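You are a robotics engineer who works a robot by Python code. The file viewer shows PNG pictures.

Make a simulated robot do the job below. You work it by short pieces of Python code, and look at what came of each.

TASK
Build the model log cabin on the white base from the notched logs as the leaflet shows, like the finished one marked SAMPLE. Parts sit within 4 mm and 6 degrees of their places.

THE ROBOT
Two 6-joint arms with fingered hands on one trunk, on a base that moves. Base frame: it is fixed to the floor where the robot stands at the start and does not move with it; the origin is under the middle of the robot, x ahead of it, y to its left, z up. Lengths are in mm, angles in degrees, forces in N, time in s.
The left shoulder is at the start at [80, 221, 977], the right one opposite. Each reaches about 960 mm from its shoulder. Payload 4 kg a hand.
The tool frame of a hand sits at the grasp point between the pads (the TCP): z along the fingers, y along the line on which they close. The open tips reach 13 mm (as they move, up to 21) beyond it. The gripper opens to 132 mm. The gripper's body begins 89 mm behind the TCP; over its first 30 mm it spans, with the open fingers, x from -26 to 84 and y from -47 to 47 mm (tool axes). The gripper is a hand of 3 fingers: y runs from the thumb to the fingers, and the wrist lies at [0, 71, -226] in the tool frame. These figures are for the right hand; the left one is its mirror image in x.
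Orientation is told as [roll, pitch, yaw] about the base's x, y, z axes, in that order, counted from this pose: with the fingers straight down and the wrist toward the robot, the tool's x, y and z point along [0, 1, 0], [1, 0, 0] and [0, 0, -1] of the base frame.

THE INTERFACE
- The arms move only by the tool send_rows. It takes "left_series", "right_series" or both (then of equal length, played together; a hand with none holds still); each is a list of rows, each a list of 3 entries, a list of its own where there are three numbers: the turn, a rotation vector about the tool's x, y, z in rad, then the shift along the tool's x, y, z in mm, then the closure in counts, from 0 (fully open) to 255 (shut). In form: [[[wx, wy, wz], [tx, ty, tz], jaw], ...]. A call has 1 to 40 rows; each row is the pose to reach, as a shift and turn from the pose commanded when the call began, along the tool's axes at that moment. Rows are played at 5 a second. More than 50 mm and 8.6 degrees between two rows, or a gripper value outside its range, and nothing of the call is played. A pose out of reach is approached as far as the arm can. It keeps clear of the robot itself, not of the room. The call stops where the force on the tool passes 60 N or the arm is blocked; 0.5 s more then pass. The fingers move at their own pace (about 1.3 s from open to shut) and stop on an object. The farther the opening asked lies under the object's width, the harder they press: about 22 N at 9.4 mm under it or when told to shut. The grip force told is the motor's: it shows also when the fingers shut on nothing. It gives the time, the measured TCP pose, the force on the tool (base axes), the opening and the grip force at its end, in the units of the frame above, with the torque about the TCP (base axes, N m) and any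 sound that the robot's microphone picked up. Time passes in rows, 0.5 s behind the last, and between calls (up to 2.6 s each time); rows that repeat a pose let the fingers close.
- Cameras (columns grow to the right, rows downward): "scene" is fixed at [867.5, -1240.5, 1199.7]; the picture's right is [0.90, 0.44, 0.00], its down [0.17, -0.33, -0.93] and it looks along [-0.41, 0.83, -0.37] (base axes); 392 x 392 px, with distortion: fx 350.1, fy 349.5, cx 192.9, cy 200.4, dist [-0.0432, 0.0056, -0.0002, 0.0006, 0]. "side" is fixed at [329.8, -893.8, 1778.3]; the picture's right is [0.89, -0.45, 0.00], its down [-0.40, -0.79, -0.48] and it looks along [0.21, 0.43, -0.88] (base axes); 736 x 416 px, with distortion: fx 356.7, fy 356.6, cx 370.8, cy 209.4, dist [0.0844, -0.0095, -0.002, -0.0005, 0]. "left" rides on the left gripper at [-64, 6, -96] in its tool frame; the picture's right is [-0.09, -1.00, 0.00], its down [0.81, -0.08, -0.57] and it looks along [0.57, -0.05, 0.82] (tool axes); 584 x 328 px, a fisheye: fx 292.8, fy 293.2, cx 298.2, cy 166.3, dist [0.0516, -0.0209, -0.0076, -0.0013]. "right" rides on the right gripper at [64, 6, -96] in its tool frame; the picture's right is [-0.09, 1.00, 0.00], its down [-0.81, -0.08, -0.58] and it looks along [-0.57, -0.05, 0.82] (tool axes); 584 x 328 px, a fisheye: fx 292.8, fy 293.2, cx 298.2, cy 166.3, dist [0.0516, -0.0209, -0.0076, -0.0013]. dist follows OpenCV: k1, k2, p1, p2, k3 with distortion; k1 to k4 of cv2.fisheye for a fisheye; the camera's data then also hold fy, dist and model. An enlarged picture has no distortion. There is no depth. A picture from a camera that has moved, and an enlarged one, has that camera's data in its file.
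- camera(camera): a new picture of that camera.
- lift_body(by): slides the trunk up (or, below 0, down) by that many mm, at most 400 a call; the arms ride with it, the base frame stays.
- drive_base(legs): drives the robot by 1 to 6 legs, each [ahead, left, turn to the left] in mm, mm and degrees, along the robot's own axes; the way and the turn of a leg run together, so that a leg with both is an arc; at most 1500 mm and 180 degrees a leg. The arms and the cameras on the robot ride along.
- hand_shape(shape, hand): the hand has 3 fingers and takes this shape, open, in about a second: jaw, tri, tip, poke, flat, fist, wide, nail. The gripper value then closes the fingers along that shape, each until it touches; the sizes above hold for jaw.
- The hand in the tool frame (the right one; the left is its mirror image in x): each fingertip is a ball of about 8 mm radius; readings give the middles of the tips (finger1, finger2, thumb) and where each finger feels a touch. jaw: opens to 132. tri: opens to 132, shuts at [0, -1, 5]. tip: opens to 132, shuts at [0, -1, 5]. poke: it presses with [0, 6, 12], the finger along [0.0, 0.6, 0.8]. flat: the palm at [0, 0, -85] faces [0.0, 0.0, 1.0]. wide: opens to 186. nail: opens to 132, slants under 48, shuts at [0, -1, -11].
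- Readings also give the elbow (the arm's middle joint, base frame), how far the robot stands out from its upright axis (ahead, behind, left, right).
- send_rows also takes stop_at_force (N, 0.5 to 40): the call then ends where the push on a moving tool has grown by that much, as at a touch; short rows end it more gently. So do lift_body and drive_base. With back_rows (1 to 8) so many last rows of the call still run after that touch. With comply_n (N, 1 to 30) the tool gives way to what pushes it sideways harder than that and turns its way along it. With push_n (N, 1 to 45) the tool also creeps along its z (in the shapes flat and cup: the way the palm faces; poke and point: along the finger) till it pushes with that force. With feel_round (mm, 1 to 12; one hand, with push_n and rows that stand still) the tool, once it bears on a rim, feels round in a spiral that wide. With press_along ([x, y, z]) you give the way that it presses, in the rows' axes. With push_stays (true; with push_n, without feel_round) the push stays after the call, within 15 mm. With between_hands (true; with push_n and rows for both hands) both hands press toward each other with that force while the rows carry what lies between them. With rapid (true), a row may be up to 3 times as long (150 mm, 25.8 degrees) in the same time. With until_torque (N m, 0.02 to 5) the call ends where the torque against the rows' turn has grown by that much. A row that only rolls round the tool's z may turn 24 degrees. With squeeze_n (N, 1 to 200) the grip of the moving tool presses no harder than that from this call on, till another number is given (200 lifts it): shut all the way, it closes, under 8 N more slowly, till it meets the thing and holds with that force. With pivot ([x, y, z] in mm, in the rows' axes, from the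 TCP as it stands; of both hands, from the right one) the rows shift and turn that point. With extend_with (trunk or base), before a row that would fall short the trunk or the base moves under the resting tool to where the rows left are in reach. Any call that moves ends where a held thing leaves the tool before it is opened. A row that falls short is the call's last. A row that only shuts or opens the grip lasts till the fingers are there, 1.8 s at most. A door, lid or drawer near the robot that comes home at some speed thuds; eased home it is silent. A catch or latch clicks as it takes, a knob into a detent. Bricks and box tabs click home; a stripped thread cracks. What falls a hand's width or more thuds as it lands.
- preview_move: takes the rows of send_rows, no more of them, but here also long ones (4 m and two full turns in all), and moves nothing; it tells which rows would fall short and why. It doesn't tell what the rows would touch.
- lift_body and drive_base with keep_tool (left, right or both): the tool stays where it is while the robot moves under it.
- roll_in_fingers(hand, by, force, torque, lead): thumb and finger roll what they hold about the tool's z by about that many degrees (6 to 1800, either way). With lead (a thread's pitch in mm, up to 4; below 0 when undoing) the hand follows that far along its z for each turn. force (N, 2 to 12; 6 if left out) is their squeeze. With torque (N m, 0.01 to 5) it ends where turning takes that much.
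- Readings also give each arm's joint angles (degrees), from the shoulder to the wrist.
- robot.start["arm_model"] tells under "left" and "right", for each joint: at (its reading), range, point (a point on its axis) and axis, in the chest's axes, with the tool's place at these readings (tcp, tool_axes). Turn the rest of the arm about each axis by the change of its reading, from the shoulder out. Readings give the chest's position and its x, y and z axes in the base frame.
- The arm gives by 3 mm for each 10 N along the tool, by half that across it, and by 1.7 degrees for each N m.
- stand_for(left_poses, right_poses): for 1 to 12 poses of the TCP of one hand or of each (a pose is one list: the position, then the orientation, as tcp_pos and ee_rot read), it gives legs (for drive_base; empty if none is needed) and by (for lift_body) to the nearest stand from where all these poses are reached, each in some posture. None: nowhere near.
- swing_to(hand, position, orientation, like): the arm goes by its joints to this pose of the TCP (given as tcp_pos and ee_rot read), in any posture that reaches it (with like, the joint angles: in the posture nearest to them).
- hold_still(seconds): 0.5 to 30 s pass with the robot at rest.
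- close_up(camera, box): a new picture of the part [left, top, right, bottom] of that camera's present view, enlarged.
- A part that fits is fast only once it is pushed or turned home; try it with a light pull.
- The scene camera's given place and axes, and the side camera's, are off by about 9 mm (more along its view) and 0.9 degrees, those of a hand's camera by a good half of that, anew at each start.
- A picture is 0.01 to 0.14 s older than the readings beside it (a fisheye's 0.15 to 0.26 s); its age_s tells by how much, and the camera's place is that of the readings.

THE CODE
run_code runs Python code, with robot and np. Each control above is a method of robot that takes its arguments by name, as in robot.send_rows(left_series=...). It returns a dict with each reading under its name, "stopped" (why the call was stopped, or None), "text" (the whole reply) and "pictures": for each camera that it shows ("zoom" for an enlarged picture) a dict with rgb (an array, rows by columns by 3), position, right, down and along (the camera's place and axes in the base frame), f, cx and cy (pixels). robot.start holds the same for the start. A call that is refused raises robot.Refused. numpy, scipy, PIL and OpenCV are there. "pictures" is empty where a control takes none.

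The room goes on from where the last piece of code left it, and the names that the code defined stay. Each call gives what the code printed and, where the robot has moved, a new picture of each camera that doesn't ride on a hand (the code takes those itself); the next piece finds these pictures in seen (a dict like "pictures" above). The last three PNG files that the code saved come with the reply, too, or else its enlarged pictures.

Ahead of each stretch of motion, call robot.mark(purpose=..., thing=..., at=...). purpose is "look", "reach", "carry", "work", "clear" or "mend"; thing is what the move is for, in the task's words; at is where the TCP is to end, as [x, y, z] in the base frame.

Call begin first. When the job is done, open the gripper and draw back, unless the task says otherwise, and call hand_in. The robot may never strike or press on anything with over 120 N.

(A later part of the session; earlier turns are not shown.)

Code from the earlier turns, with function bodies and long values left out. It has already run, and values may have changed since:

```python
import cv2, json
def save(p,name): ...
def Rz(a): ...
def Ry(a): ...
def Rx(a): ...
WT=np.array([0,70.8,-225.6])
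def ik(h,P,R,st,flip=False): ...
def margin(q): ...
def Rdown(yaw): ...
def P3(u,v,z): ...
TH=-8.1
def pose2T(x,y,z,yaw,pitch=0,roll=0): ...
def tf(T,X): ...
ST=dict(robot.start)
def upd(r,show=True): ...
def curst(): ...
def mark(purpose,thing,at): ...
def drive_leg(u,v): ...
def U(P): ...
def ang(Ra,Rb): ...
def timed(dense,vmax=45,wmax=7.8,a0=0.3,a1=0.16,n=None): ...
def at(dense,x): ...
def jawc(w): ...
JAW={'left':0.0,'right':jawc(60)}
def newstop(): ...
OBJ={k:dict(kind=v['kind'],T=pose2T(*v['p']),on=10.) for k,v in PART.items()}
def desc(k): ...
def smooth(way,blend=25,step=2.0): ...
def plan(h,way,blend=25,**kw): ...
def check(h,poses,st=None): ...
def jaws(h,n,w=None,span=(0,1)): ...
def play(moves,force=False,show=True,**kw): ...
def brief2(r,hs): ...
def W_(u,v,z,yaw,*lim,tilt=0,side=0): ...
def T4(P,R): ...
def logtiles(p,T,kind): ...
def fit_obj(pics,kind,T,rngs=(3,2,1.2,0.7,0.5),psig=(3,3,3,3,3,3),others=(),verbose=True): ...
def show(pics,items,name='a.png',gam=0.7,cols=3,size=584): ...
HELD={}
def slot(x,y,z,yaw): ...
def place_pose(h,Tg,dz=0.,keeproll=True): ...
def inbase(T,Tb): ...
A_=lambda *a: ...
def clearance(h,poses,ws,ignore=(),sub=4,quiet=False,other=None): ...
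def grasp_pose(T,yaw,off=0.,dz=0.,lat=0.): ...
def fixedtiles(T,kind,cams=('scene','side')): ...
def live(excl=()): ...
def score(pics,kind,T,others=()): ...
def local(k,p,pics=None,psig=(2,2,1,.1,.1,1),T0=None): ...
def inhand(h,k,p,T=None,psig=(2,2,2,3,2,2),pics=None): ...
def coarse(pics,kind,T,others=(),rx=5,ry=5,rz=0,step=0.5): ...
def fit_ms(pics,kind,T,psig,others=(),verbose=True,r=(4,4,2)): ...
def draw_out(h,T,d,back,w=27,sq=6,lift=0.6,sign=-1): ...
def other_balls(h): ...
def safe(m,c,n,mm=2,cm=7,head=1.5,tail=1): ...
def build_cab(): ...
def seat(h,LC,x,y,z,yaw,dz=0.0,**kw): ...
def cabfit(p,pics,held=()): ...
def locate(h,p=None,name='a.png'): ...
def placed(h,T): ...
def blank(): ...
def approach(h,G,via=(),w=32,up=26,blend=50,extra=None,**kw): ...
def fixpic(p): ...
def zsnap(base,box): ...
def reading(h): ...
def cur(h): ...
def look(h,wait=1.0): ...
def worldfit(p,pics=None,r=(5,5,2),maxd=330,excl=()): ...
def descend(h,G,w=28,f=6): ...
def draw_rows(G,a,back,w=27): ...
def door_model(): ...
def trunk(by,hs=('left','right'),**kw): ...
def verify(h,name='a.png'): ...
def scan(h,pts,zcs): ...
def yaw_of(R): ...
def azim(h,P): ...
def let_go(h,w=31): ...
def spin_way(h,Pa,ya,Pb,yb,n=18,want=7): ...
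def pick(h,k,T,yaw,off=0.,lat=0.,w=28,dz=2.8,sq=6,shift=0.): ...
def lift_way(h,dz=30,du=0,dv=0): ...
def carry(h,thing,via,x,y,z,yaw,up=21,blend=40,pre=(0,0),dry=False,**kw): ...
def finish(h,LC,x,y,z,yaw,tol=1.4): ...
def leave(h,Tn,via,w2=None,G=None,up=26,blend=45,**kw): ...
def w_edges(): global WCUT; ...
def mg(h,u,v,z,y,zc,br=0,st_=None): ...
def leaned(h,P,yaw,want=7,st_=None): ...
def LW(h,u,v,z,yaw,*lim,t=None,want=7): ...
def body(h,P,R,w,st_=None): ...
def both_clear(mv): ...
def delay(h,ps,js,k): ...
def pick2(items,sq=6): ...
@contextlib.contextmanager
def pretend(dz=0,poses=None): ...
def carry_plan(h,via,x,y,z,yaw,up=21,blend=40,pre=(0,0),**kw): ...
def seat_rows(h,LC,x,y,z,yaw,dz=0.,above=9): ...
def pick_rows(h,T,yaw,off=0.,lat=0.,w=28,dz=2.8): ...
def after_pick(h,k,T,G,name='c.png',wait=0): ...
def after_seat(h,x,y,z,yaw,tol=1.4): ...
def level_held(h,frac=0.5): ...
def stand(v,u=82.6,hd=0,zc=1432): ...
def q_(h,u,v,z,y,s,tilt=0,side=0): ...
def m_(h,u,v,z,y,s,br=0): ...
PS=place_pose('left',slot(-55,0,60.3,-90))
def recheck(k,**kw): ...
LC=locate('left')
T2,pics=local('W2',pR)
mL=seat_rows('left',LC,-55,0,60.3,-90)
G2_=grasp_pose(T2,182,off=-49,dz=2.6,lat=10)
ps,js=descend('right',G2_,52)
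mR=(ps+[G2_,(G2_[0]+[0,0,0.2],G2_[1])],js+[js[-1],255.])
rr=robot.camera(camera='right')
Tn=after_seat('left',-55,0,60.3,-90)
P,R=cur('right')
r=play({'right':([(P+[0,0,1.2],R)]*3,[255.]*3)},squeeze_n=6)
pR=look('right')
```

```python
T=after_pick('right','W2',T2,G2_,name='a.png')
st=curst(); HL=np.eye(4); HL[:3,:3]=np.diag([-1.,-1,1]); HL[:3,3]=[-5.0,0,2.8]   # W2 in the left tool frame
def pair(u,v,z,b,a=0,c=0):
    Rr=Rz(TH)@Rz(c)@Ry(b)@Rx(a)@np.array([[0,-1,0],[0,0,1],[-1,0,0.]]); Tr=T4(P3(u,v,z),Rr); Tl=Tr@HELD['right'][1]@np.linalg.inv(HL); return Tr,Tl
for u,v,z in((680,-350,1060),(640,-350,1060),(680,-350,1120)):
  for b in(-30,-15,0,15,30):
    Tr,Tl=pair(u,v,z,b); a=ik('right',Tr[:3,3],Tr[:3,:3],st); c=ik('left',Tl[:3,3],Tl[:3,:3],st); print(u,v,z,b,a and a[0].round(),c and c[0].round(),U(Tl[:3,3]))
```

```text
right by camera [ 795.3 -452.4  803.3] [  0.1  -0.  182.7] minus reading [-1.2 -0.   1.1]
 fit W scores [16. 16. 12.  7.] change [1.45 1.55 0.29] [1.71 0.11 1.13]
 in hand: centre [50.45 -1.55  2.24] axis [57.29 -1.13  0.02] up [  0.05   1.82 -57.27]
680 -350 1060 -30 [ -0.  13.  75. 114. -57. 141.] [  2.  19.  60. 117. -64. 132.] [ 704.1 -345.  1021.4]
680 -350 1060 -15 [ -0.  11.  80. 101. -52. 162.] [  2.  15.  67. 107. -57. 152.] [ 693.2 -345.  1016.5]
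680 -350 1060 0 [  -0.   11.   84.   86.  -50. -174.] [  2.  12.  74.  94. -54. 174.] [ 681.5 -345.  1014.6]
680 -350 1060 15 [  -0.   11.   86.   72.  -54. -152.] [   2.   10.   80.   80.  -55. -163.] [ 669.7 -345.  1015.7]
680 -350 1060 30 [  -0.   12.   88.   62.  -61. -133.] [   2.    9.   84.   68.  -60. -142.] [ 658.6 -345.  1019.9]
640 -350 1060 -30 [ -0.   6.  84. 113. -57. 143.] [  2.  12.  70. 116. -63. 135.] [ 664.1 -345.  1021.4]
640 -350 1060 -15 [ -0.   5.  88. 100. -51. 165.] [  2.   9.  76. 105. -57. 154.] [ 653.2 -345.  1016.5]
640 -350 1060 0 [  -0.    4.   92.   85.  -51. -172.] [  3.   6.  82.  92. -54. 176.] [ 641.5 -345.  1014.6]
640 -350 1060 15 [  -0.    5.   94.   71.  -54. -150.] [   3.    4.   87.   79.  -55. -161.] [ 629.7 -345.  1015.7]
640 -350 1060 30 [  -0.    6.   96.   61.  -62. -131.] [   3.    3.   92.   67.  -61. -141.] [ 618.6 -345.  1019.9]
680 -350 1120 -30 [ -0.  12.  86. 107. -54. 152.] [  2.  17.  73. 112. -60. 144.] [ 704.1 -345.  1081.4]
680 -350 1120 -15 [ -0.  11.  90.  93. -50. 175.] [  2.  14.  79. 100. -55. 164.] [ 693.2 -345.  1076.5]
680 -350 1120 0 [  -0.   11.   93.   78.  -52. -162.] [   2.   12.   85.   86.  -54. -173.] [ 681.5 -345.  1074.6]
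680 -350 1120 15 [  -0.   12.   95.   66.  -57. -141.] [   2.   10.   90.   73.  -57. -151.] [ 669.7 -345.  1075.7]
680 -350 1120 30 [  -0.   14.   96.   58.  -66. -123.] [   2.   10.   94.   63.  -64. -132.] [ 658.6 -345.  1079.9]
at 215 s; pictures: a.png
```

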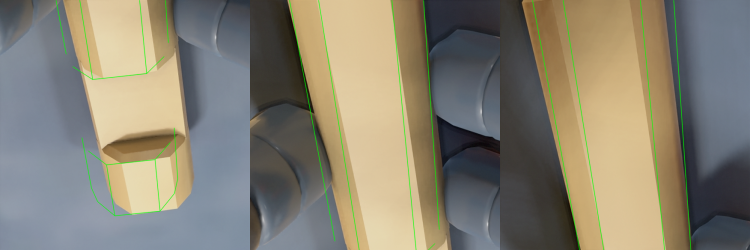

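```python
def refit(h,p,yaws=(-6,-4,-2,0,2,4,6),name='a.png',pitches=(0,)):
    k,H=HELD[h]; kind=OBJ[k]['kind']; Tt=T4(*p['tcp']); pics=logtiles(p,Tt@H,kind); best=[]
    for a in yaws:
      for b in pitches:
        H0=H.copy(); ax=H0[:3,0]; H0[1,3]=0; H0[:3,:3]=np.diag(np.sign(np.diag(H[:3,:3]))); M=np.eye(4); M[:3,:3]=Rz(a)@Ry(b); M[:3,3]=[0,0,3]-M[:3,:3]@[0,0,3]
        T=fit_obj(pics,kind,Tt@M@H0,rngs=(2.5,1.5,1,0.7,0.5),psig=(2,3,1,3,.5,2),verbose=False); best.append((score(pics,kind,T,()),T))
    print(np.round([b[0] for b in best])); T=max(best,key=lambda b:b[0])[1]
    T,pics=inhand(h,k,p,T,psig=(2,3,1,3,.5,2)); show(pics,[(kind,T)],name,size=300); return T
T=refit('right',pR)
```

```text
[52. 52. 52. 17. 14.  9.  7.]
 fit W scores [52. 52. 51. 53.] change [ 0.43 -0.01  0.21] [-0.04  0.08  0.01]
 in hand: centre [50.6  -2.81  2.13] axis [57.18 -3.77  0.02] up [  0.18   2.36 -57.25]
at 215 s; pictures: a.png
```

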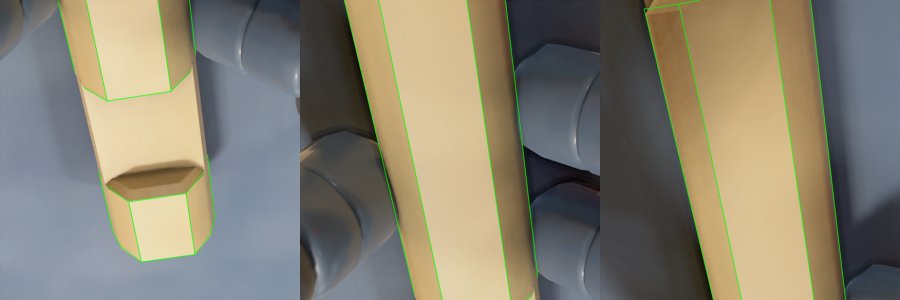

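```python
Hs=HELD['right'][1].copy(); H0=np.eye(4); H0[:3,:3]=np.diag([1.,-1,-1]); H0[:3,3]=[50.5,0,2.3]; HELD['right']=('W2',H0)
Tr,Tl=pair(660,-350,1050,22); Tpre=Tl@pose2T(0,0,-40,0)
def mid(u,v,z,a,b,c=0): return (P3(u,v,z),Rz(TH)@Rz(c)@Ry(b)@Rx(a)@Rz(-TH)@Rdown(180+TH))
def qs_(h,ps): 
    st=curst(); return np.array([(ik(h,*p[:2],st) or [np.zeros(6)])[0] for p in ps]).round().astype(int)
psR=plan('right',[lift_way('right',35,-2,0),mid(775,-430,930,25,8),mid(715,-380,1020,62,18),(Tr[:3,3],Tr[:3,:3])],blend=50); check('right',psR); clearance('right',psR,17); print(qs_('right',psR)[:,5])
psL,jsL=leave('left',Tn,[mid(598,-235,950,-30,10),mid(625,-275,1000,-68,20),(Tpre[:3,3],Tpre[:3,:3])],w2=36,mm=-100); print(qs_('left',psL)[:,5])
mv={'right':(psR,jaws('right',len(psR))),'left':(psL,jsL)}; both_clear(mv); print(U(Tpre[:3,3]))
```

```text
right: 19 rows, min margin 2.4 at row 4, last 28.8, min elbow 37, max joint step 8
 clear: held-roof -13.2@10.0, hand-room 10.8@2.0, hand-roof 13.6@0.0
[-165 -165 -166 -168 -170 -169 -168 -166 -163 -159 -156 -152 -149 -147 -145 -144 -144 -143 -143]
left: 21 rows, min margin 3.0 at row 5, last 19.1, min elbow 86, max joint step 8
 clear: hand-LL1_ 3.8@0.0, hand-LL2_ 10.4@0.0, hand-DL1_ 23.1@0.0
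[-168 -168 -168 -168 -168 -169 -169 -168 -166 -164 -162 -159 -157 -155 -153 -152 -152 -152 -153 -153 -153]
 between the arms [155 155 156 160 175 203 200 186 173 160 150 134 111  91  69  52  40  34  30  28  27]
[ 643.  -304.9 1007.8]
at 215 s; pictures: none, as the robot has not moved
```

```python
Tr,Tl=pair(715,-320,1050,24); Tpre=Tl@pose2T(0,0,-40,0)
psR=plan('right',[lift_way('right',40,-2,0),mid(790,-415,945,24,10),mid(760,-355,1030,60,19),(Tr[:3,3],Tr[:3,:3])],blend=50); m=check('right',psR); c=clearance('right',psR,17); print(qs_('right',psR)[:,5])
psL,jsL=leave('left',None,[mid(608,-225,950,-28,10),mid(660,-250,1000,-68,21),(Tpre[:3,3],Tpre[:3,:3])],w2=36,mm=-100); print(qs_('left',psL)[:,5])
mv={'right':(psR,jaws('right',len(psR))),'left':(psL,jsL)}; both_clear(mv); print(U(Tpre[:3,3]))
print([round(tf(T4(*p)@H0,[110,0,0])[2]) for p in psR])
```

```text
right: 20 rows, min margin 3.4 at row 5, last 29.6, min elbow 37, max joint step 7
 clear: held-roof 9.4@10.2, hand-room 10.7@2.0, hand-roof 13.6@0.0
[-165 -165 -166 -167 -168 -169 -167 -165 -163 -160 -157 -153 -150 -147 -145 -144 -143 -143 -142 -142]
left: 21 rows, min margin 2.6 at row 6, last 17.6, min elbow 74, max joint step 8
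 clear: hand-LL1_ 3.8@0.0, hand-LL2_ 10.4@0.0, hand-DL1_ 23.1@0.0
[-168 -168 -168 -168 -168 -169 -169 -169 -167 -165 -163 -161 -158 -156 -155 -154 -154 -154 -154 -154 -154]
 between the arms [155 155 155 157 165 191 203 190 178 166 156 143 124 102  79  58  43  34  30  28  27]
[ 696.5 -274.9 1008.4]
[804, 810, 821, 834, 848, 859, 869, 876, 879, 881, 885, 890, 894, 895, 895, 897, 899, 901, 903, 903]
at 215 s; pictures: none, as the robot has not moved
```

```python
Tr,Tl=pair(715,-320,1060,24); Tpre=Tl@pose2T(0,0,-40,0)
psR=plan('right',[lift_way('right',45,-2,0),mid(797,-410,965,22,9),mid(772,-350,1045,60,19),(Tr[:3,3],Tr[:3,:3])],blend=50); m=check('right',psR); c=clearance('right',psR,17); safe(m,c,len(psR),cm=9,head=2.5)
M=np.eye(4); M[:3,:3]=Ry(-10); HELD['right']=('W2',M@H0); c=clearance('right',psR[3:],17); HELD['right']=('W2',H0)
psL,jsL=leave('left',None,[mid(608,-225,950,-28,10),mid(660,-250,1005,-68,21),(Tpre[:3,3],Tpre[:3,:3])],w2=36)
mv={'right':(psR,jaws('right',len(psR))),'left':(psL,jsL)}; assert both_clear(mv)>20
mark('carry','second window log: turn it cut-down by passing it to the left hand',Tr[:3,3])
r=play(mv); assert r['stopped'] is None
pR=look('right'); pL=look('left',0)
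save(np.hstack([pL['rgb'],pR['rgb']]),'c.png')
```

```text
right: 20 rows, min margin 3.8 at row 5, last 31.5, min elbow 37, max joint step 7
 clear: hand-room 10.7@2.0, hand-roof 13.6@0.0, held-roof 28.2@10.8
 clear: hand-room 10.6@0.2, hand-roof 13.6@0.0, held-roof 22.4@6.8
left: 21 rows, min margin 2.6 at row 6, last 19.5, min elbow 76, max joint step 8
 clear: hand-LL1_ 3.8@0.0, hand-LL2_ 10.4@0.0, hand-DL1_ 23.1@0.0
 between the arms [155 155 156 156 161 185 203 191 180 170 162 150 132 109  82  59  42  34  30  28  27]
t=219.6 stopped=None chest z 1432.2
 r uvz=[ 714.2 -319.9 1060.7] rpy=[-90.1 -23.9 180.1] F=[-0.9, 0.6, -0.9] w=15.4 g=6.0 q=[  -3.4   16.3   81.2   65.3  -53.7 -140.1]
 l uvz=[ 695.9 -276.3 1018.2] rpy=[ 90.  -23.9 179.8] F=[0.9, 0.6, -0.4] w=33.6 g=0.0 q=[  10.    14.1   77.5   72.5  -63.9 -152. ]
 right_touch: [[11.6, 9.4, 4.8], [-12.3, 10.7, 4.9], [-0.9, -10.0, 4.9]]
 left joints allow a turn about the tool's z of: [10.0, -100.0]
 right joints allow a turn about the tool's z of: [110.0, -20.0]
right by camera [ 715.3 -320.5 1060.3] [-90.1 -23.9 180. ] minus reading [ 1.1 -0.6 -0.4]
left by camera [ 694.3 -276.  1017.5] [ 90.  -23.9 179.9] minus reading [-1.6  0.3 -0.7]
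at 220 s; pictures: scene, side, c.png
```

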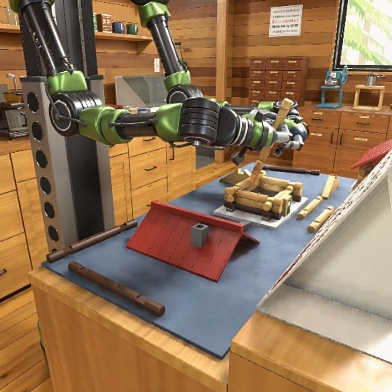

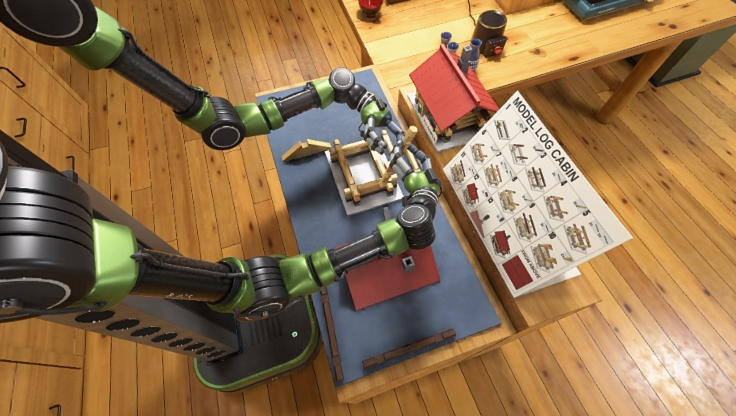

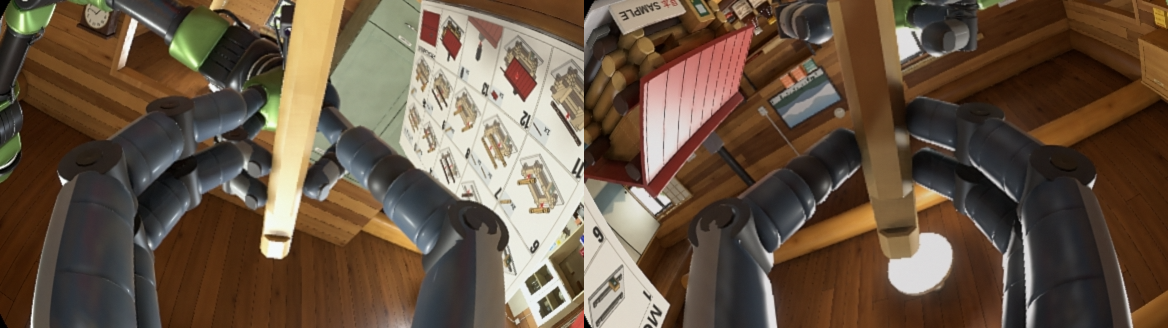

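```python
T=refit('right',pR,yaws=(-2,0,2),pitches=(0,-4,-8),name='a.png')
picsL=logtiles(pL,T,'W'); TLf=fit_ms(picsL,'W',T,(3,3,3,1.5,1.5,1.5),r=(4,4,3)); show(picsL,[('W',TLf)],'c.png',size=400)
X=np.linalg.inv(T4(*pL['tcp']))@TLf; print(X.round(3))
```

```text
[51. 26. 18. 14. 10. 11. 18. 12.  7.]
 fit W scores [53. 52. 36. 51.] change [-0.27  0.01 -0.1 ] [ 0.04 -0.1  -0.02]
 in hand: centre [50.31 -2.71  2.55] axis [57.21 -3.22 -0.44] up [ -0.43   0.19 -57.3 ]
 fit W scores [44. 51. 51. 47.] change [ 1.46 -0.27 -4.68] [-0.2  -0.17  0.36]
[[-1.   0.1  0.  -4.1]
 [-0.1 -1.  -0.  -4.5]
 [ 0.  -0.   1.  37.1]
 [ 0.   0.   0.   1. ]]
at 220 s; pictures: a.png, c.png
```

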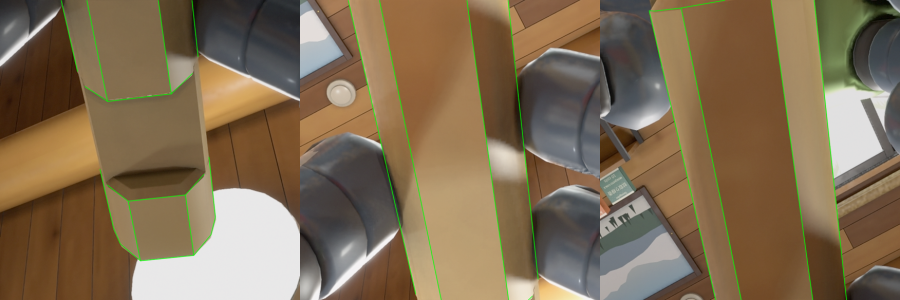

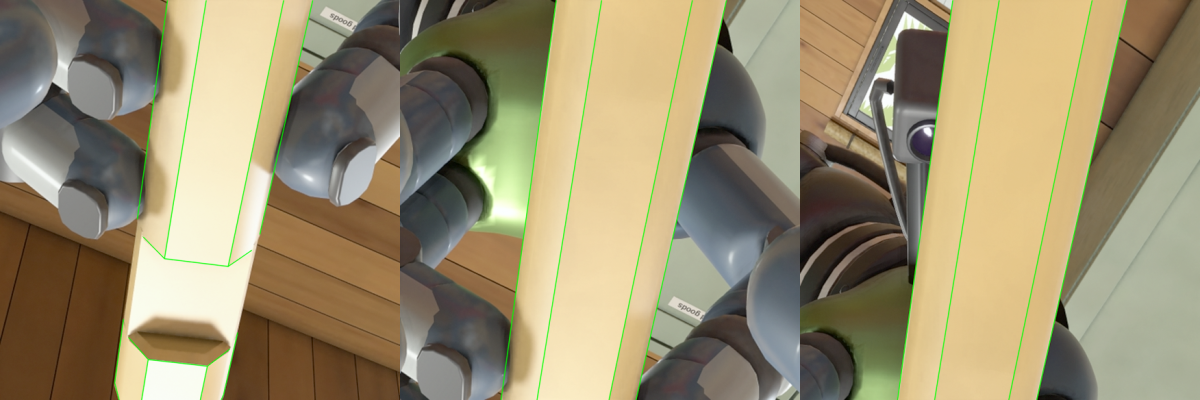

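```python
HL[:3,3]=[-5.3,0,3.0]
Gt=TLf@np.linalg.inv(HL); G=(Gt[:3,3],Gt[:3,:3]); print(U(G[0]),ang(G[1],cur('left')[1]))
ps=plan('left',[(G[0]-G[1][:,2]*18,G[1],10.),(G[0],G[1],6.)],blend=6,a0=0.8,a1=0.45); check('left',ps)
B1=body('left',*G,30); B2=body('right',*cur('right'),16)[:-24]; print('finger gap',(np.linalg.norm(B1[:,None,:3]-B2[None,:,:3],axis=2)-B1[:,None,3]-B2[None,:,3]).min())
mark('reach','second window log in the right hand',G[0])
r=play({'left':(ps,jaws('left',len(ps),29,(0.3,1)))},stop_at_force=3)
pL=look('left'); T0=T4(*pL['tcp'])@HL; picsL=logtiles(pL,T0,'W'); TLf=fit_ms(picsL,'W',T0,(3,3,3,1.5,1.5,1.5),r=(3,3,3)); show(picsL,[('W',TLf)],'c.png',size=400)
X=np.linalg.inv(T4(*pL['tcp']))@TLf; print(X[:3,3],X[:3,0]*57.3,X[:3,2]*57.3); save(pL,'a.png')
```

```text
[ 698.5 -310.1 1016.9] 3.671849890038575
left: 7 rows, min margin 15.3 at row 2, last 15.9, min elbow 75, max joint step 2
finger gap 9.109994416293741
t=221.7 stopped=None chest z 1432.2
 l uvz=[ 699.2 -310.  1018.7] rpy=[ 90.5 -20.5 180.1] F=[0.1, 0.7, -0.5] w=29.1 g=0.1 q=[   5.8   13.6   77.1   74.7  -58.3 -155. ]
 right_touch: [[11.2, 8.8, 5.6], [-12.0, 10.1, 5.3], [0.2, -10.0, 5.1]]
 left joints allow a turn about the tool's z of: [10.0, -110.0]
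left by camera [ 699.7 -310.  1018. ] [ 90.5 -20.6 180.1] minus reading [ 0.5 -0.  -0.7]
 fit W scores [47. 47. 47. 47.] change [-0.11  0.67  0.92] [-1.04  0.19 -0.01]
[-5.2 -0.7  3.9] [-57.3   0.   -0.2] [-0.2 -1.  57.3]
at 222 s; pictures: scene, side, c.png, a.png
```

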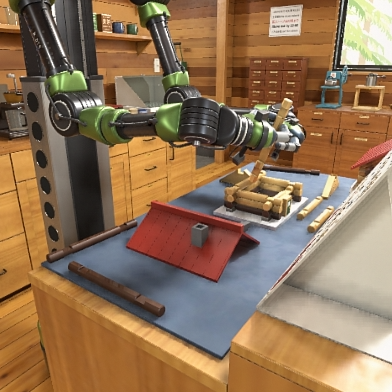

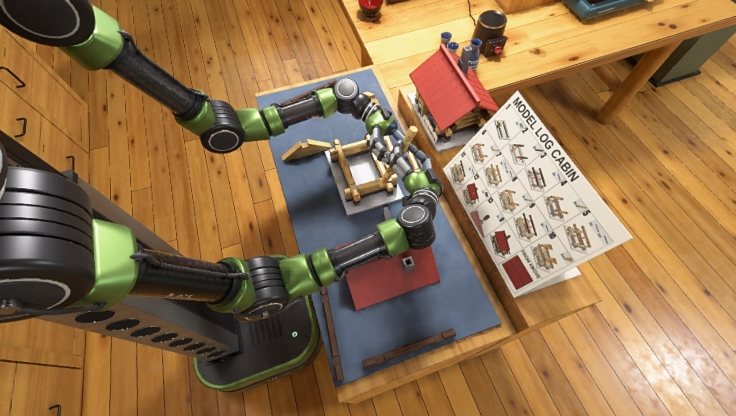

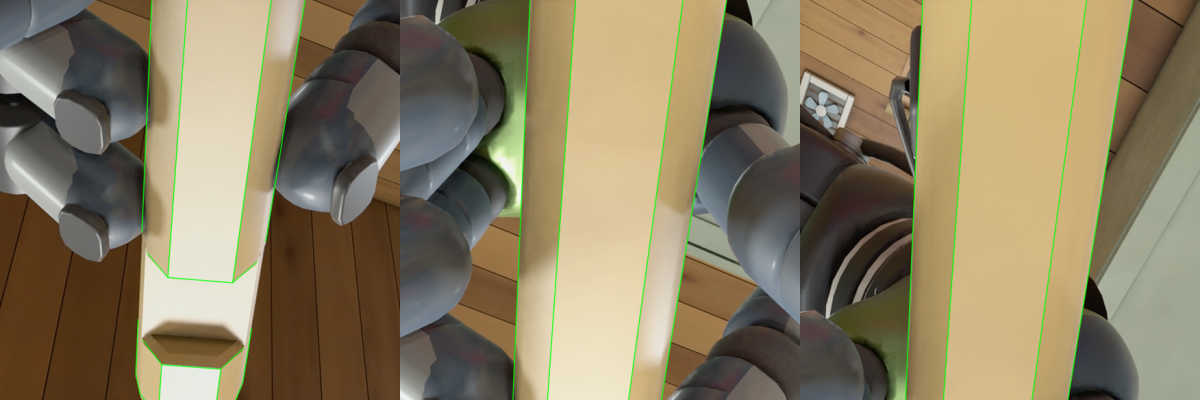

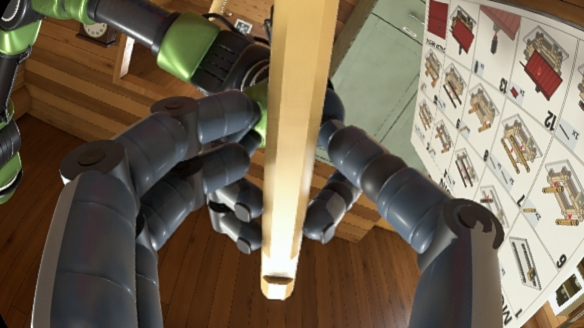

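```python
P,R=cur('left'); G=(P+R@[0,-0.3,1.0],R)
mark('reach','second window log in the right hand',G[0])
r=play({'left':([G,G],[JAW['left'],255.])},squeeze_n=6); print(ST['right_wrist_force'],ST['right_grip_width'],ST['right_gripper_force'])
pL=look('left'); Tx=T4(*pL['tcp'])@HL; T,pics=inhand('left','W2',pL,Tx,psig=(2,2,2,2,1,2)); show(pics,[('W',T)],'c.png',size=300)
```

```text
t=222.8 stopped=None chest z 1432.2
 l uvz=[ 698.8 -311.5 1018.3] rpy=[ 90.5 -20.5 180.1] F=[0.3, 0.6, 0.5] w=17.7 g=5.7 q=[   5.7   13.6   77.    74.7  -58.2 -154.9]
 left_touch: [[-11.5, 9.7, 5.2], [11.6, 9.4, 5.3], [-0.3, -10.0, 4.2]]
 right_touch: [[11.2, 9.4, 4.8], [-11.8, 10.8, 5.1], [0.5, -9.6, 5.1]]
 left joints allow a turn about the tool's z of: [10.0, -110.0]
[-0.8, 0.6, 0.2] 15.3 6.0
left by camera [ 699.7 -312.2 1016.9] [ 90.4 -20.6 180.2] minus reading [ 0.9 -0.7 -1.4]
 fit W scores [43. 43. 43. 43.] change [ 0.05  0.94 -0.65] [-1.35 -0.36  0.45]
 in hand: centre [-5.35 -0.94  2.35] axis [-57.3   -0.46   0.35] up [ 0.36 -1.34 57.28]
at 223 s; pictures: scene, side, c.png
```

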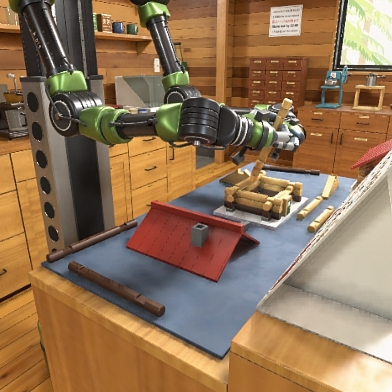

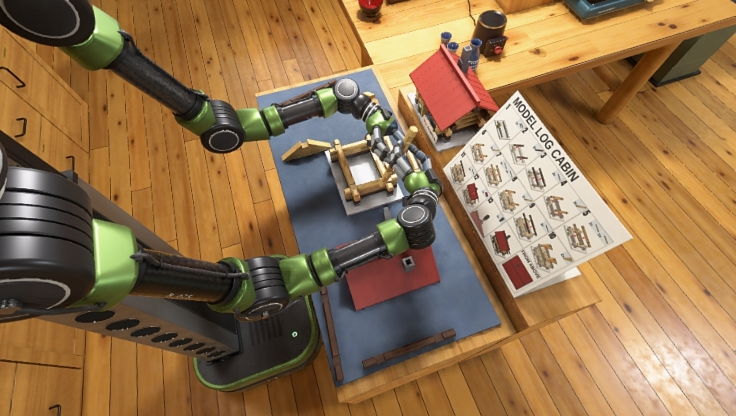

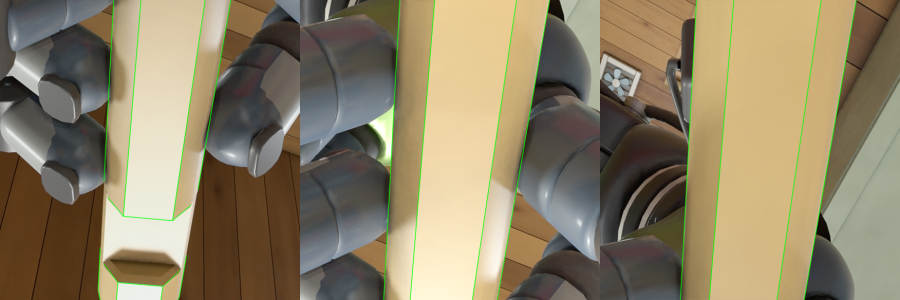

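```python
def m2(h,u,v,z,y,s,br=0,side=0,tilt=0):
    r=ik(h,*W_(u,v,z,y,side=side,tilt=tilt),s)
    if r is None or br*r[0][5]<0: return '  --  '
    return f'{int(margin(r[0])):3d}/{int(r[0][2]):2d}'
print(U(W_(0,0,0,-90,side=10)[1]@WT),U(W_(0,0,0,90,side=10)[1]@WT))
tasks={'roof pick L':('left',609,-504,868,-90,-1,10),'roof lift L':('left',609,-504,920,-95,-1,10),'roof place L':('left',640,-191,955,-180,-1,10),'roof hover L':('left',640,-191,995,-180,-1,10),
'LS3 L':('left',763,-140,803,-181,-1,0),'LS3 L up':('left',763,-140,850,-181,-1,0),'LS4 L':('left',800,-191,803,-182,-1,0),'rwall L':('left',640,-269,875,-90,-1,0),'rwall+ L':('left',640,-269,897,-90,-1,0),'lwall+ L':('left',650,-109,897,-90,-1,0),
'G1 L A':('left',769,72,835,182,1,0),'G1 L A up':('left',769,72,890,182,1,0),'G1 place L A':('left',640,-109,945,90,1,0),'G2 L':('left',488,-39,835,-90,-1,0),'G2 R':('right',488,-39,835,90,-1,0),'G2 rwall L':('left',640,-269,945,-90,-1,0),'G2 rwall R':('right',640,-269,945,90,-1,0),'DX2 R':('right',581,-737,803,89,-1,0),'DX3 R':('right',405,-625,803,-5,0,0),'chim R':('right',664,-365,803,173,-1,0)}
zcs=(1320,1360,1400,1440,1480,1520,1560)
for v in(-280,-255):
    print('stand',v,'     ',zcs)
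    for n,(h,u,vv,z,y,br,sd) in tasks.items(): print(f'  {n:14s}',*[m2(h,u,vv,z,y,stand(v,zc=zc),br,side=sd) for zc in zcs])
```

```text
[-39.2 -70.8 222.2] [ 39.2  70.8 222.2]
stand -280       (1320, 1360, 1400, 1440, 1480, 1520, 1560)
  roof pick L     -1/41   5/30   --     --     --     --     --  
  roof lift L     -7/52  -2/47   3/39  12/24   --     --     --  
  roof place L     8/116   8/113   8/109   8/105   8/100   8/94   8/88
  roof hover L     8/118   8/116   8/113   8/109   8/105   8/100   8/94
  LS3 L            0/76   1/69   2/62   3/52   5/38   --     --  
  LS3 L up         0/82   0/77   0/70   1/63   3/54   5/41   --  
  LS4 L            4/62   6/54   8/44  12/27   --     --     --  
  rwall L         -9/80  -5/75   0/69   4/62  10/54  18/42   --  
  rwall+ L       -12/82  -8/78  -3/73   1/66   7/59  14/49  22/34
  lwall+ L        -5/94   0/90   3/86   8/80  13/74  18/66  25/56
  G1 L A           4/76   5/70   6/63   8/55  10/43  17/19   --  
  G1 L A up        2/82   3/78   4/72   5/66   7/58   9/48  13/32
  G1 place L A    -4/103   0/100   4/97   8/92  13/87  18/81  23/74
  G2 L             0/120   4/115   9/109  14/103  19/96  25/88  30/79
  G2 R           -12/52  -5/43   3/30   --     --     --     --  
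  G2 rwall L     -16/86 -13/83  -8/79  -4/74   0/68   6/60  12/51
  G2 rwall R     -17/83 -13/80  -9/76  -4/70   0/64   6/57  13/46
  DX2 R           23/95  29/89  34/83  39/75  45/67  51/56  38/40
  DX3 R          -32/115 -26/109 -19/103 -13/96  -6/88   0/80   7/69
  chim R          17/94  19/89  22/82  24/75  28/66  33/55  37/39
stand -255       (1320, 1360, 1400, 1440, 1480, 1520, 1560)
  roof pick L      4/25   --     --     --     --     --     --  
  roof lift L     -4/43   1/35  11/19   --     --     --     --  
  roof place L    10/115  10/112  11/108  11/104  11/99  12/93  12/87
  roof hover L    10/117  10/115  10/112  11/108  11/104  11/99  12/93
  LS3 L            3/74   4/68   5/60   7/50  11/35   --     --  
  LS3 L up         2/80   3/75   4/69   5/62   7/52  10/39   --  
  LS4 L            7/60   9/52  11/41  18/20   --     --     --  
  rwall L        -10/76  -5/71   0/65   4/58  11/49  19/34   --  
  rwall+ L       -12/78  -8/74  -3/69   1/62   7/54  14/43  21/23
  lwall+ L        -6/93  -2/89   2/84   6/79  12/72  17/64  23/54
  G1 L A           1/77   2/72   3/65   4/56   6/45  11/26   --  
  G1 L A up        0/83   1/79   1/74   2/68   3/60   5/50   8/35
  G1 place L A    -2/103   1/100   5/97  10/92  15/87  20/81  25/74
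  G2 L            -2/120   2/114   7/109  12/102  17/95  22/87  28/78
  G2 R           -15/60  -9/53  -1/44   8/28   --     --     --  
  G2 rwall L     -17/82 -13/79  -9/75  -4/70   0/64   6/56  13/46
  G2 rwall R     -16/86 -12/83  -8/79  -4/74   0/68   6/61  12/52
  DX2 R           26/93  31/87  36/81  42/73  47/64  51/53  34/36
  DX3 R          -31/113 -24/108 -18/101 -12/94  -5/87   0/78   8/67
  chim R          14/96  16/90  18/84  21/76  24/67  29/57  37/42
at 223 s; pictures: none, as the robot has not moved
```

```python
HELD.pop('right'); DV=82.
PW=place_pose('left',OBJ['base']['T']@pose2T(55,0,60.3,90,0,180),keeproll=False); print(U(PW[0]),yaw_of(PW[1]))
GR=grasp_pose(OBJ['DX2']['T'],90,off=0,dz=2.6,lat=-1); print(U(GR[0]),yaw_of(GR[1]))
P,R=cur('right'); back=-R[:,2]
D=smooth([(P,R),(P+back*40,R,16.),(P3(690,-470,1045),mid(0,0,0,62,18,-12)[1]),(P3(630,-680,965),mid(0,0,0,15,4,-62)[1]),(GR[0]+P3(0,-DV,65),GR[1])],50)
psR=[(P,R),(P+back*0.3,R)]+[at(D,x) for x in timed(D)]; jsR=[jawc(32)]*len(psR); m=check('right',psR); c=clearance('right',psR,32); safe(m,c,len(psR))
psL=plan('left',[(cur('left')[0]+P3(0,8,0),mid(0,0,0,-50,12)[1]),(PW[0]+P3(0,-DV,75),PW[1])],blend=60); m=check('left',psL); c=clearance('left',psL,17); print(qs_('left',psL)[:,5])
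mv={'right':(psR,jsR),'left':delay('left',psL,jaws('left',len(psL)),7)}; both_clear(mv)
```

```text
[ 694.7 -194.6  864.8] 180.23148506900068
[ 581.9 -737.6  802.8] 89.248036040778
right: 25 rows, min margin 29.9 at row 8, last 31.1, min elbow 79, max joint step 8
 clear: 
left: 17 rows, min margin 9.3 at row 16, last 9.3, min elbow 76, max joint step 7
 clear: 
[-155 -155 -154 -154 -154 -154 -155 -156 -158 -159 -160 -161 -162 -162 -163 -163 -163]
 between the arms [  4   4   4   7  14  29  57  84 111 136 155 172 187 202 216 231 249 272 290 288 287 286 286 287 288]
at 223 s; pictures: none, as the robot has not moved
```

```python
mark('carry','second window log, cut down, to the front wall (right hand lets go and heads for a dark log)',PW[0])
r=play(mv); assert r['stopped'] is None and ST['left_gripper_force']>3.5
leg=drive_leg(82.6,-352+DV); print(leg)
r=upd(robot.drive_base(legs=[leg]),False); newstop(); brief2(r,('left','right')); print(curst(),U(np.r_[curst()[:2],0]))
pL=look('left'); T,pics=inhand('left','W2',pL)
ft=fixedtiles(T,'W'); Tf=fit_ms(ft,'W',T,(4,4,3,.5,.6,.6),live(),r=(6,6,2.3)); print('fixed minus hand',U(Tf[:3,3]-T[:3,3])); inbase(Tf,OBJ['base']['T']); show(pics+ft,[('W',Tf)],'a.png',size=300,cols=6)
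```

```text
t=229.7 stopped=None chest z 1432.5
 r uvz=[ 580.3 -819.1  865.8] rpy=[-0.2  0.1 88.9] F=[0.1, -0.2, 0.4] w=31.7 g=0.0 q=[  22.5   10.8   89.4  -36.9  -84.  -112.9]
 l uvz=[ 695.9 -276.   940.1] rpy=[ -0.3  -1.2 180.4] F=[-0.2, -0.3, -0.7] w=18.0 g=6.0 q=[ -17.2   17.8   92.3  -11.8  -73.  -162.5]
 left_touch: [[-12.2, 10.6, 5.2], [11.7, 10.2, 5.4], [-0.1, -10.0, 4.0]]
 left joints allow a turn about the tool's z of: [0.0, -90.0]
 right joints allow a turn about the tool's z of: [50.0, -50.0]
[-0.360435908985292, 81.87070376631512, 0.5]
t=231.5 stopped=None chest z 1432.6
 l uvz=[ 694.8 -189.9  939.8] rpy=[ -0.3  -1.3 181. ] F=[-0.4, -0.4, -0.1] w=18.0 g=5.9 q=[ -17.2   17.8   92.4  -11.8  -73.  -162.6]
 r uvz=[ 584.9 -733.5  866.9] rpy=[-0.1 -0.1 89.3] F=[-0.1, 0.1, -1.1] w=31.7 g=0.0 q=[  22.6   10.9   89.3  -36.8  -84.2 -113. ]
 left_touch: [[-12.1, 9.8, 5.5], [11.7, 9.2, 5.4], [-0.2, -9.2, 3.9]]
(44.1, -279.2, -7.6, 1432.6) [  83.  -270.2    0. ]
left by camera [ 695.2 -190.2  939.1] [ -0.3  -1.3 181. ] minus reading [ 0.4 -0.3 -0.7]
 fit W scores [45. 45. 45. 45.] change [ 0.12 -0.65 -0.86] [-0.38  0.34 -0.63]
 in hand: centre [-5.48 -0.27  1.51] axis [-57.3    0.18   0.03] up [ 0.02 -1.73 57.27]
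 fit W scores [189. 189. 189. 189.] change [ 0.69 -0.91 -1.81] [ 0.11  0.07 -0.02]
fixed minus hand [-0.9  0.7  1.8]
 in base frame [ 53.74   5.11 137.27] yaw 91.38 pitch 0.39 roll -0.35
at 232 s; pictures: scene, side, a.png
```

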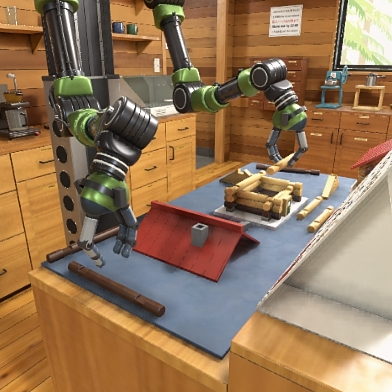

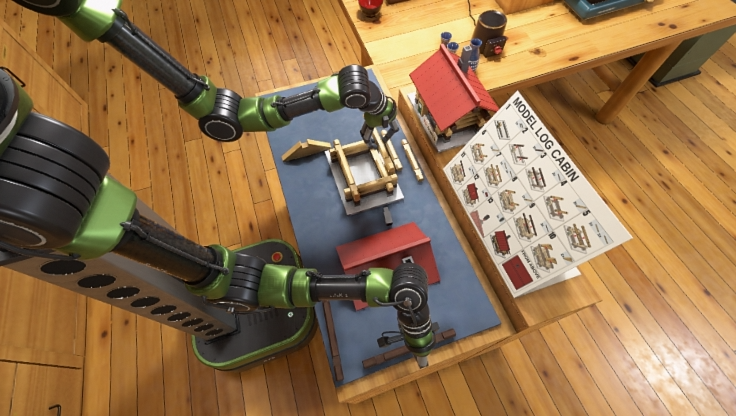

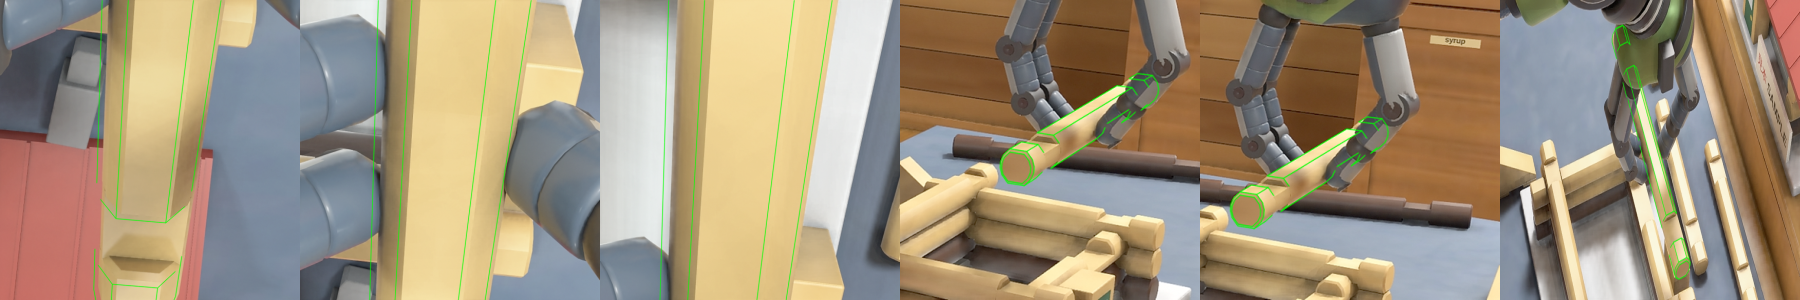

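```python
psL,jsL=carry_plan('left',[],55,0,60.3,90)
psR=plan('right',[(GR[0]+[0,0,40],GR[1]),(GR[0]+[0,0,26],GR[1],12.)]); check('right',psR); clearance('right',psR,32)
mark('carry','second window log, cut down, to the front wall',PW[0])
r=play({'left':(psL,jsL),'right':(psR,jaws('right',len(psR)))}); assert r['stopped'] is None
LC=locate('left')
pR=look('right',0); TX2,pics=local('DX2',pR); print(desc(TX2)); show(pics,[('X',TX2)],'c.png',size=300)
```

```text
left: 7 rows, min margin 9.7 at row 0, last 10.5, min elbow 83, max joint step 3
 clear: held-LS6_ 10.5@7.0, held-LS1_ 10.5@7.0, hand-W1_ 20.4@7.0, held-W1_ 20.5@7.0, hand-door 20.8@7.0
right: 6 rows, min margin 32.0 at row 0, last 36.4, min elbow 82, max joint step 2
 clear: hand-DX2 14.9@6.0
t=233.4 stopped=None chest z 1431.8
 l uvz=[ 693.6 -192.3  886.1] rpy=[  0.1  -1.2 179.8] F=[-0.4, -0.1, 0.2] w=18.0 g=5.6 q=[ -17.4   16.3   85.2  -11.6  -64.1 -161.5]
 r uvz=[ 581.3 -737.5  829.5] rpy=[-0.1  0.  89.3] F=[0.4, 0.4, -0.2] w=31.7 g=0.1 q=[  23.2   10.6   83.4  -37.2  -78.9 -109.8]
 left_touch: [[-12.1, 10.5, 4.4], [11.4, 9.8, 5.1], [0.0, -9.8, 4.0]]
 left joints allow a turn about the tool's z of: [0.0, -110.0]
 right joints allow a turn about the tool's z of: [70.0, -50.0]
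left by camera [ 694.6 -193.1  884.8] [  0.   -1.  179.9] minus reading [ 1.  -0.8 -1.3]
 fit W scores [46. 46. 46. 46.] change [-0.02  0.02 -0.03] [ 0.06  0.02 -0.01]
 in hand: centre [-5.46 -0.29  1.47] axis [-57.3    0.19   0.01] up [ 0.   -1.67 57.28]
 fit W scores [198. 199. 198. 199.] change [ 0.18 -0.73 -1.23] [ 0.07 -0.02  0.05]
 fixed cameras: in base frame [53.52  1.77 82.38] yaw 90.24 pitch -0.03 roll -0.58
 cabin fit [220. 219. 220.] [ 0.6 -1.3 -2.2]
 hand camera: in base frame [53.52  2.91 83.4 ] yaw 90.16 pitch -0.13 roll -0.74
right by camera [ 582.2 -738.5  831.1] [-0.2 -0.1 89.6] minus reading [ 0.9 -1.   1.6]
 fit X scores [59. 59. 58. 58.] change [ 0.23 -0.93  1.53] [-0.04 -0.03  0.12]
[ 582.2 -738.5  801.7   -0.6]
at 233 s; pictures: scene, side, a.png, c.png
```

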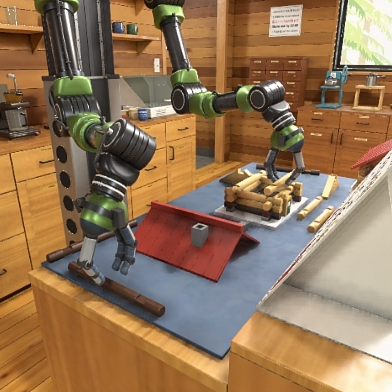

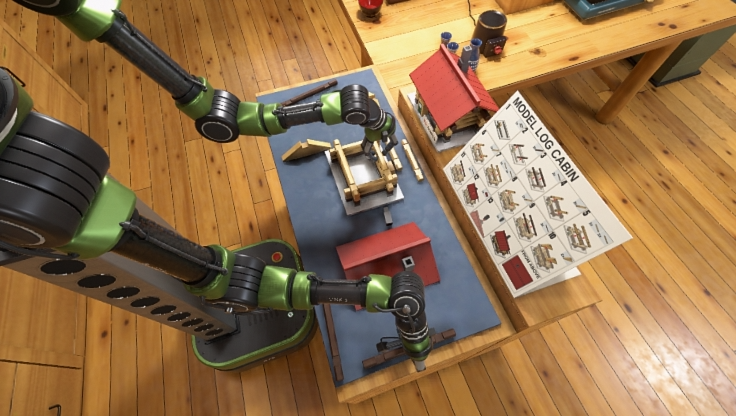

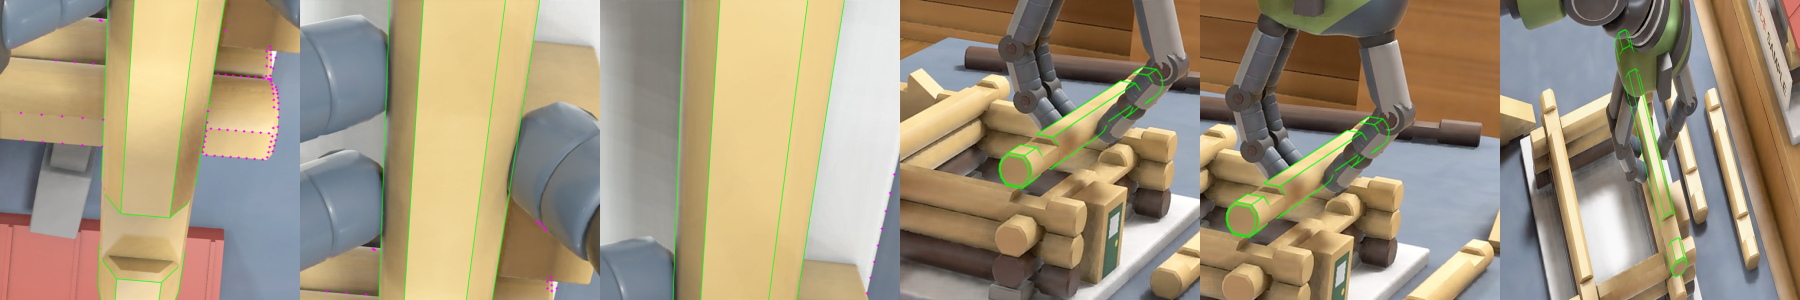

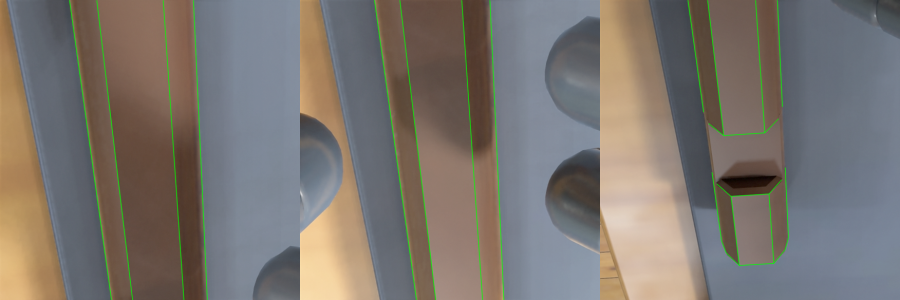

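```python
mL=seat_rows('left',LC,54.7,0.2,60.3,90); mR,GX=pick_rows('right',TX2,90,off=0)
mark('carry','second window log into the front wall (right hand grips a dark extra-long log)',PW[0])
r=play({'left':mL,'right':mR},squeeze_n=6,stop_at_force=6)
if r['stopped'] is None: after_pick('right','DX2',TX2,GX,wait=1.0)
Tn=after_seat('left',55,0,60.3,90)
```

```text
left: 8 rows, min margin 10.7 at row 0, last 11.5, min elbow 80, max joint step 1
goal [ 695.7 -195.2  862.5]
right: 8 rows, min margin 36.6 at row 0, last 39.7, min elbow 77, max joint step 1
t=236.5 stopped=None chest z 1431.8
 l uvz=[ 696.1 -196.5  864.9] rpy=[  0.1  -1.1 179.4] F=[0.4, -1.0, 0.4] w=18.0 g=5.8 q=[ -17.6   16.6   81.3  -11.9  -60.5 -160.9]
 r uvz=[ 582.3 -737.2  803.4] rpy=[-0.1 -0.1 89.3] F=[-0.4, 0.1, 1.1] w=19.2 g=6.5 q=[  23.2   11.1   78.3  -37.8  -75.2 -106.9]
 left_touch: [[-12.1, 10.3, 4.5], [11.3, 10.0, 3.9], [-0.1, -10.7, 3.8]]
 right_touch: [[11.7, 6.7, 5.1], [-11.5, 7.1, 4.7], [0.2, -13.0, 4.2]]
 left joints allow a turn about the tool's z of: [0.0, -340.0]
 right joints allow a turn about the tool's z of: [80.0, -50.0]
right by camera [ 581.6 -738.2  802.2] [-0.1 -0.1 89.4] minus reading [-0.6 -1.  -1.2]
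 fit X scores [56. 23. 56. 55.] change [-0.62 -3.29  0.27] [-0.3   0.17 -0.51]
 in hand: centre [ 0.62 -3.29  2.53] axis [-57.3   -0.51   0.13] up [ -0.14   0.33 -57.3 ]
left by camera [ 696.4 -195.9  863.2] [ -0.   -1.  179.4] minus reading [ 0.2  0.6 -1.7]
 fit W scores [190. 191. 191. 191.] change [-0.06 -0.87 -1.11] [ 0.   -0.01 -0.29]
 in base frame [55.21 -1.24 60.62] yaw 90.08 pitch 0.01 roll -0.64
at 236 s; pictures: scene, side, c.png, a.png
```

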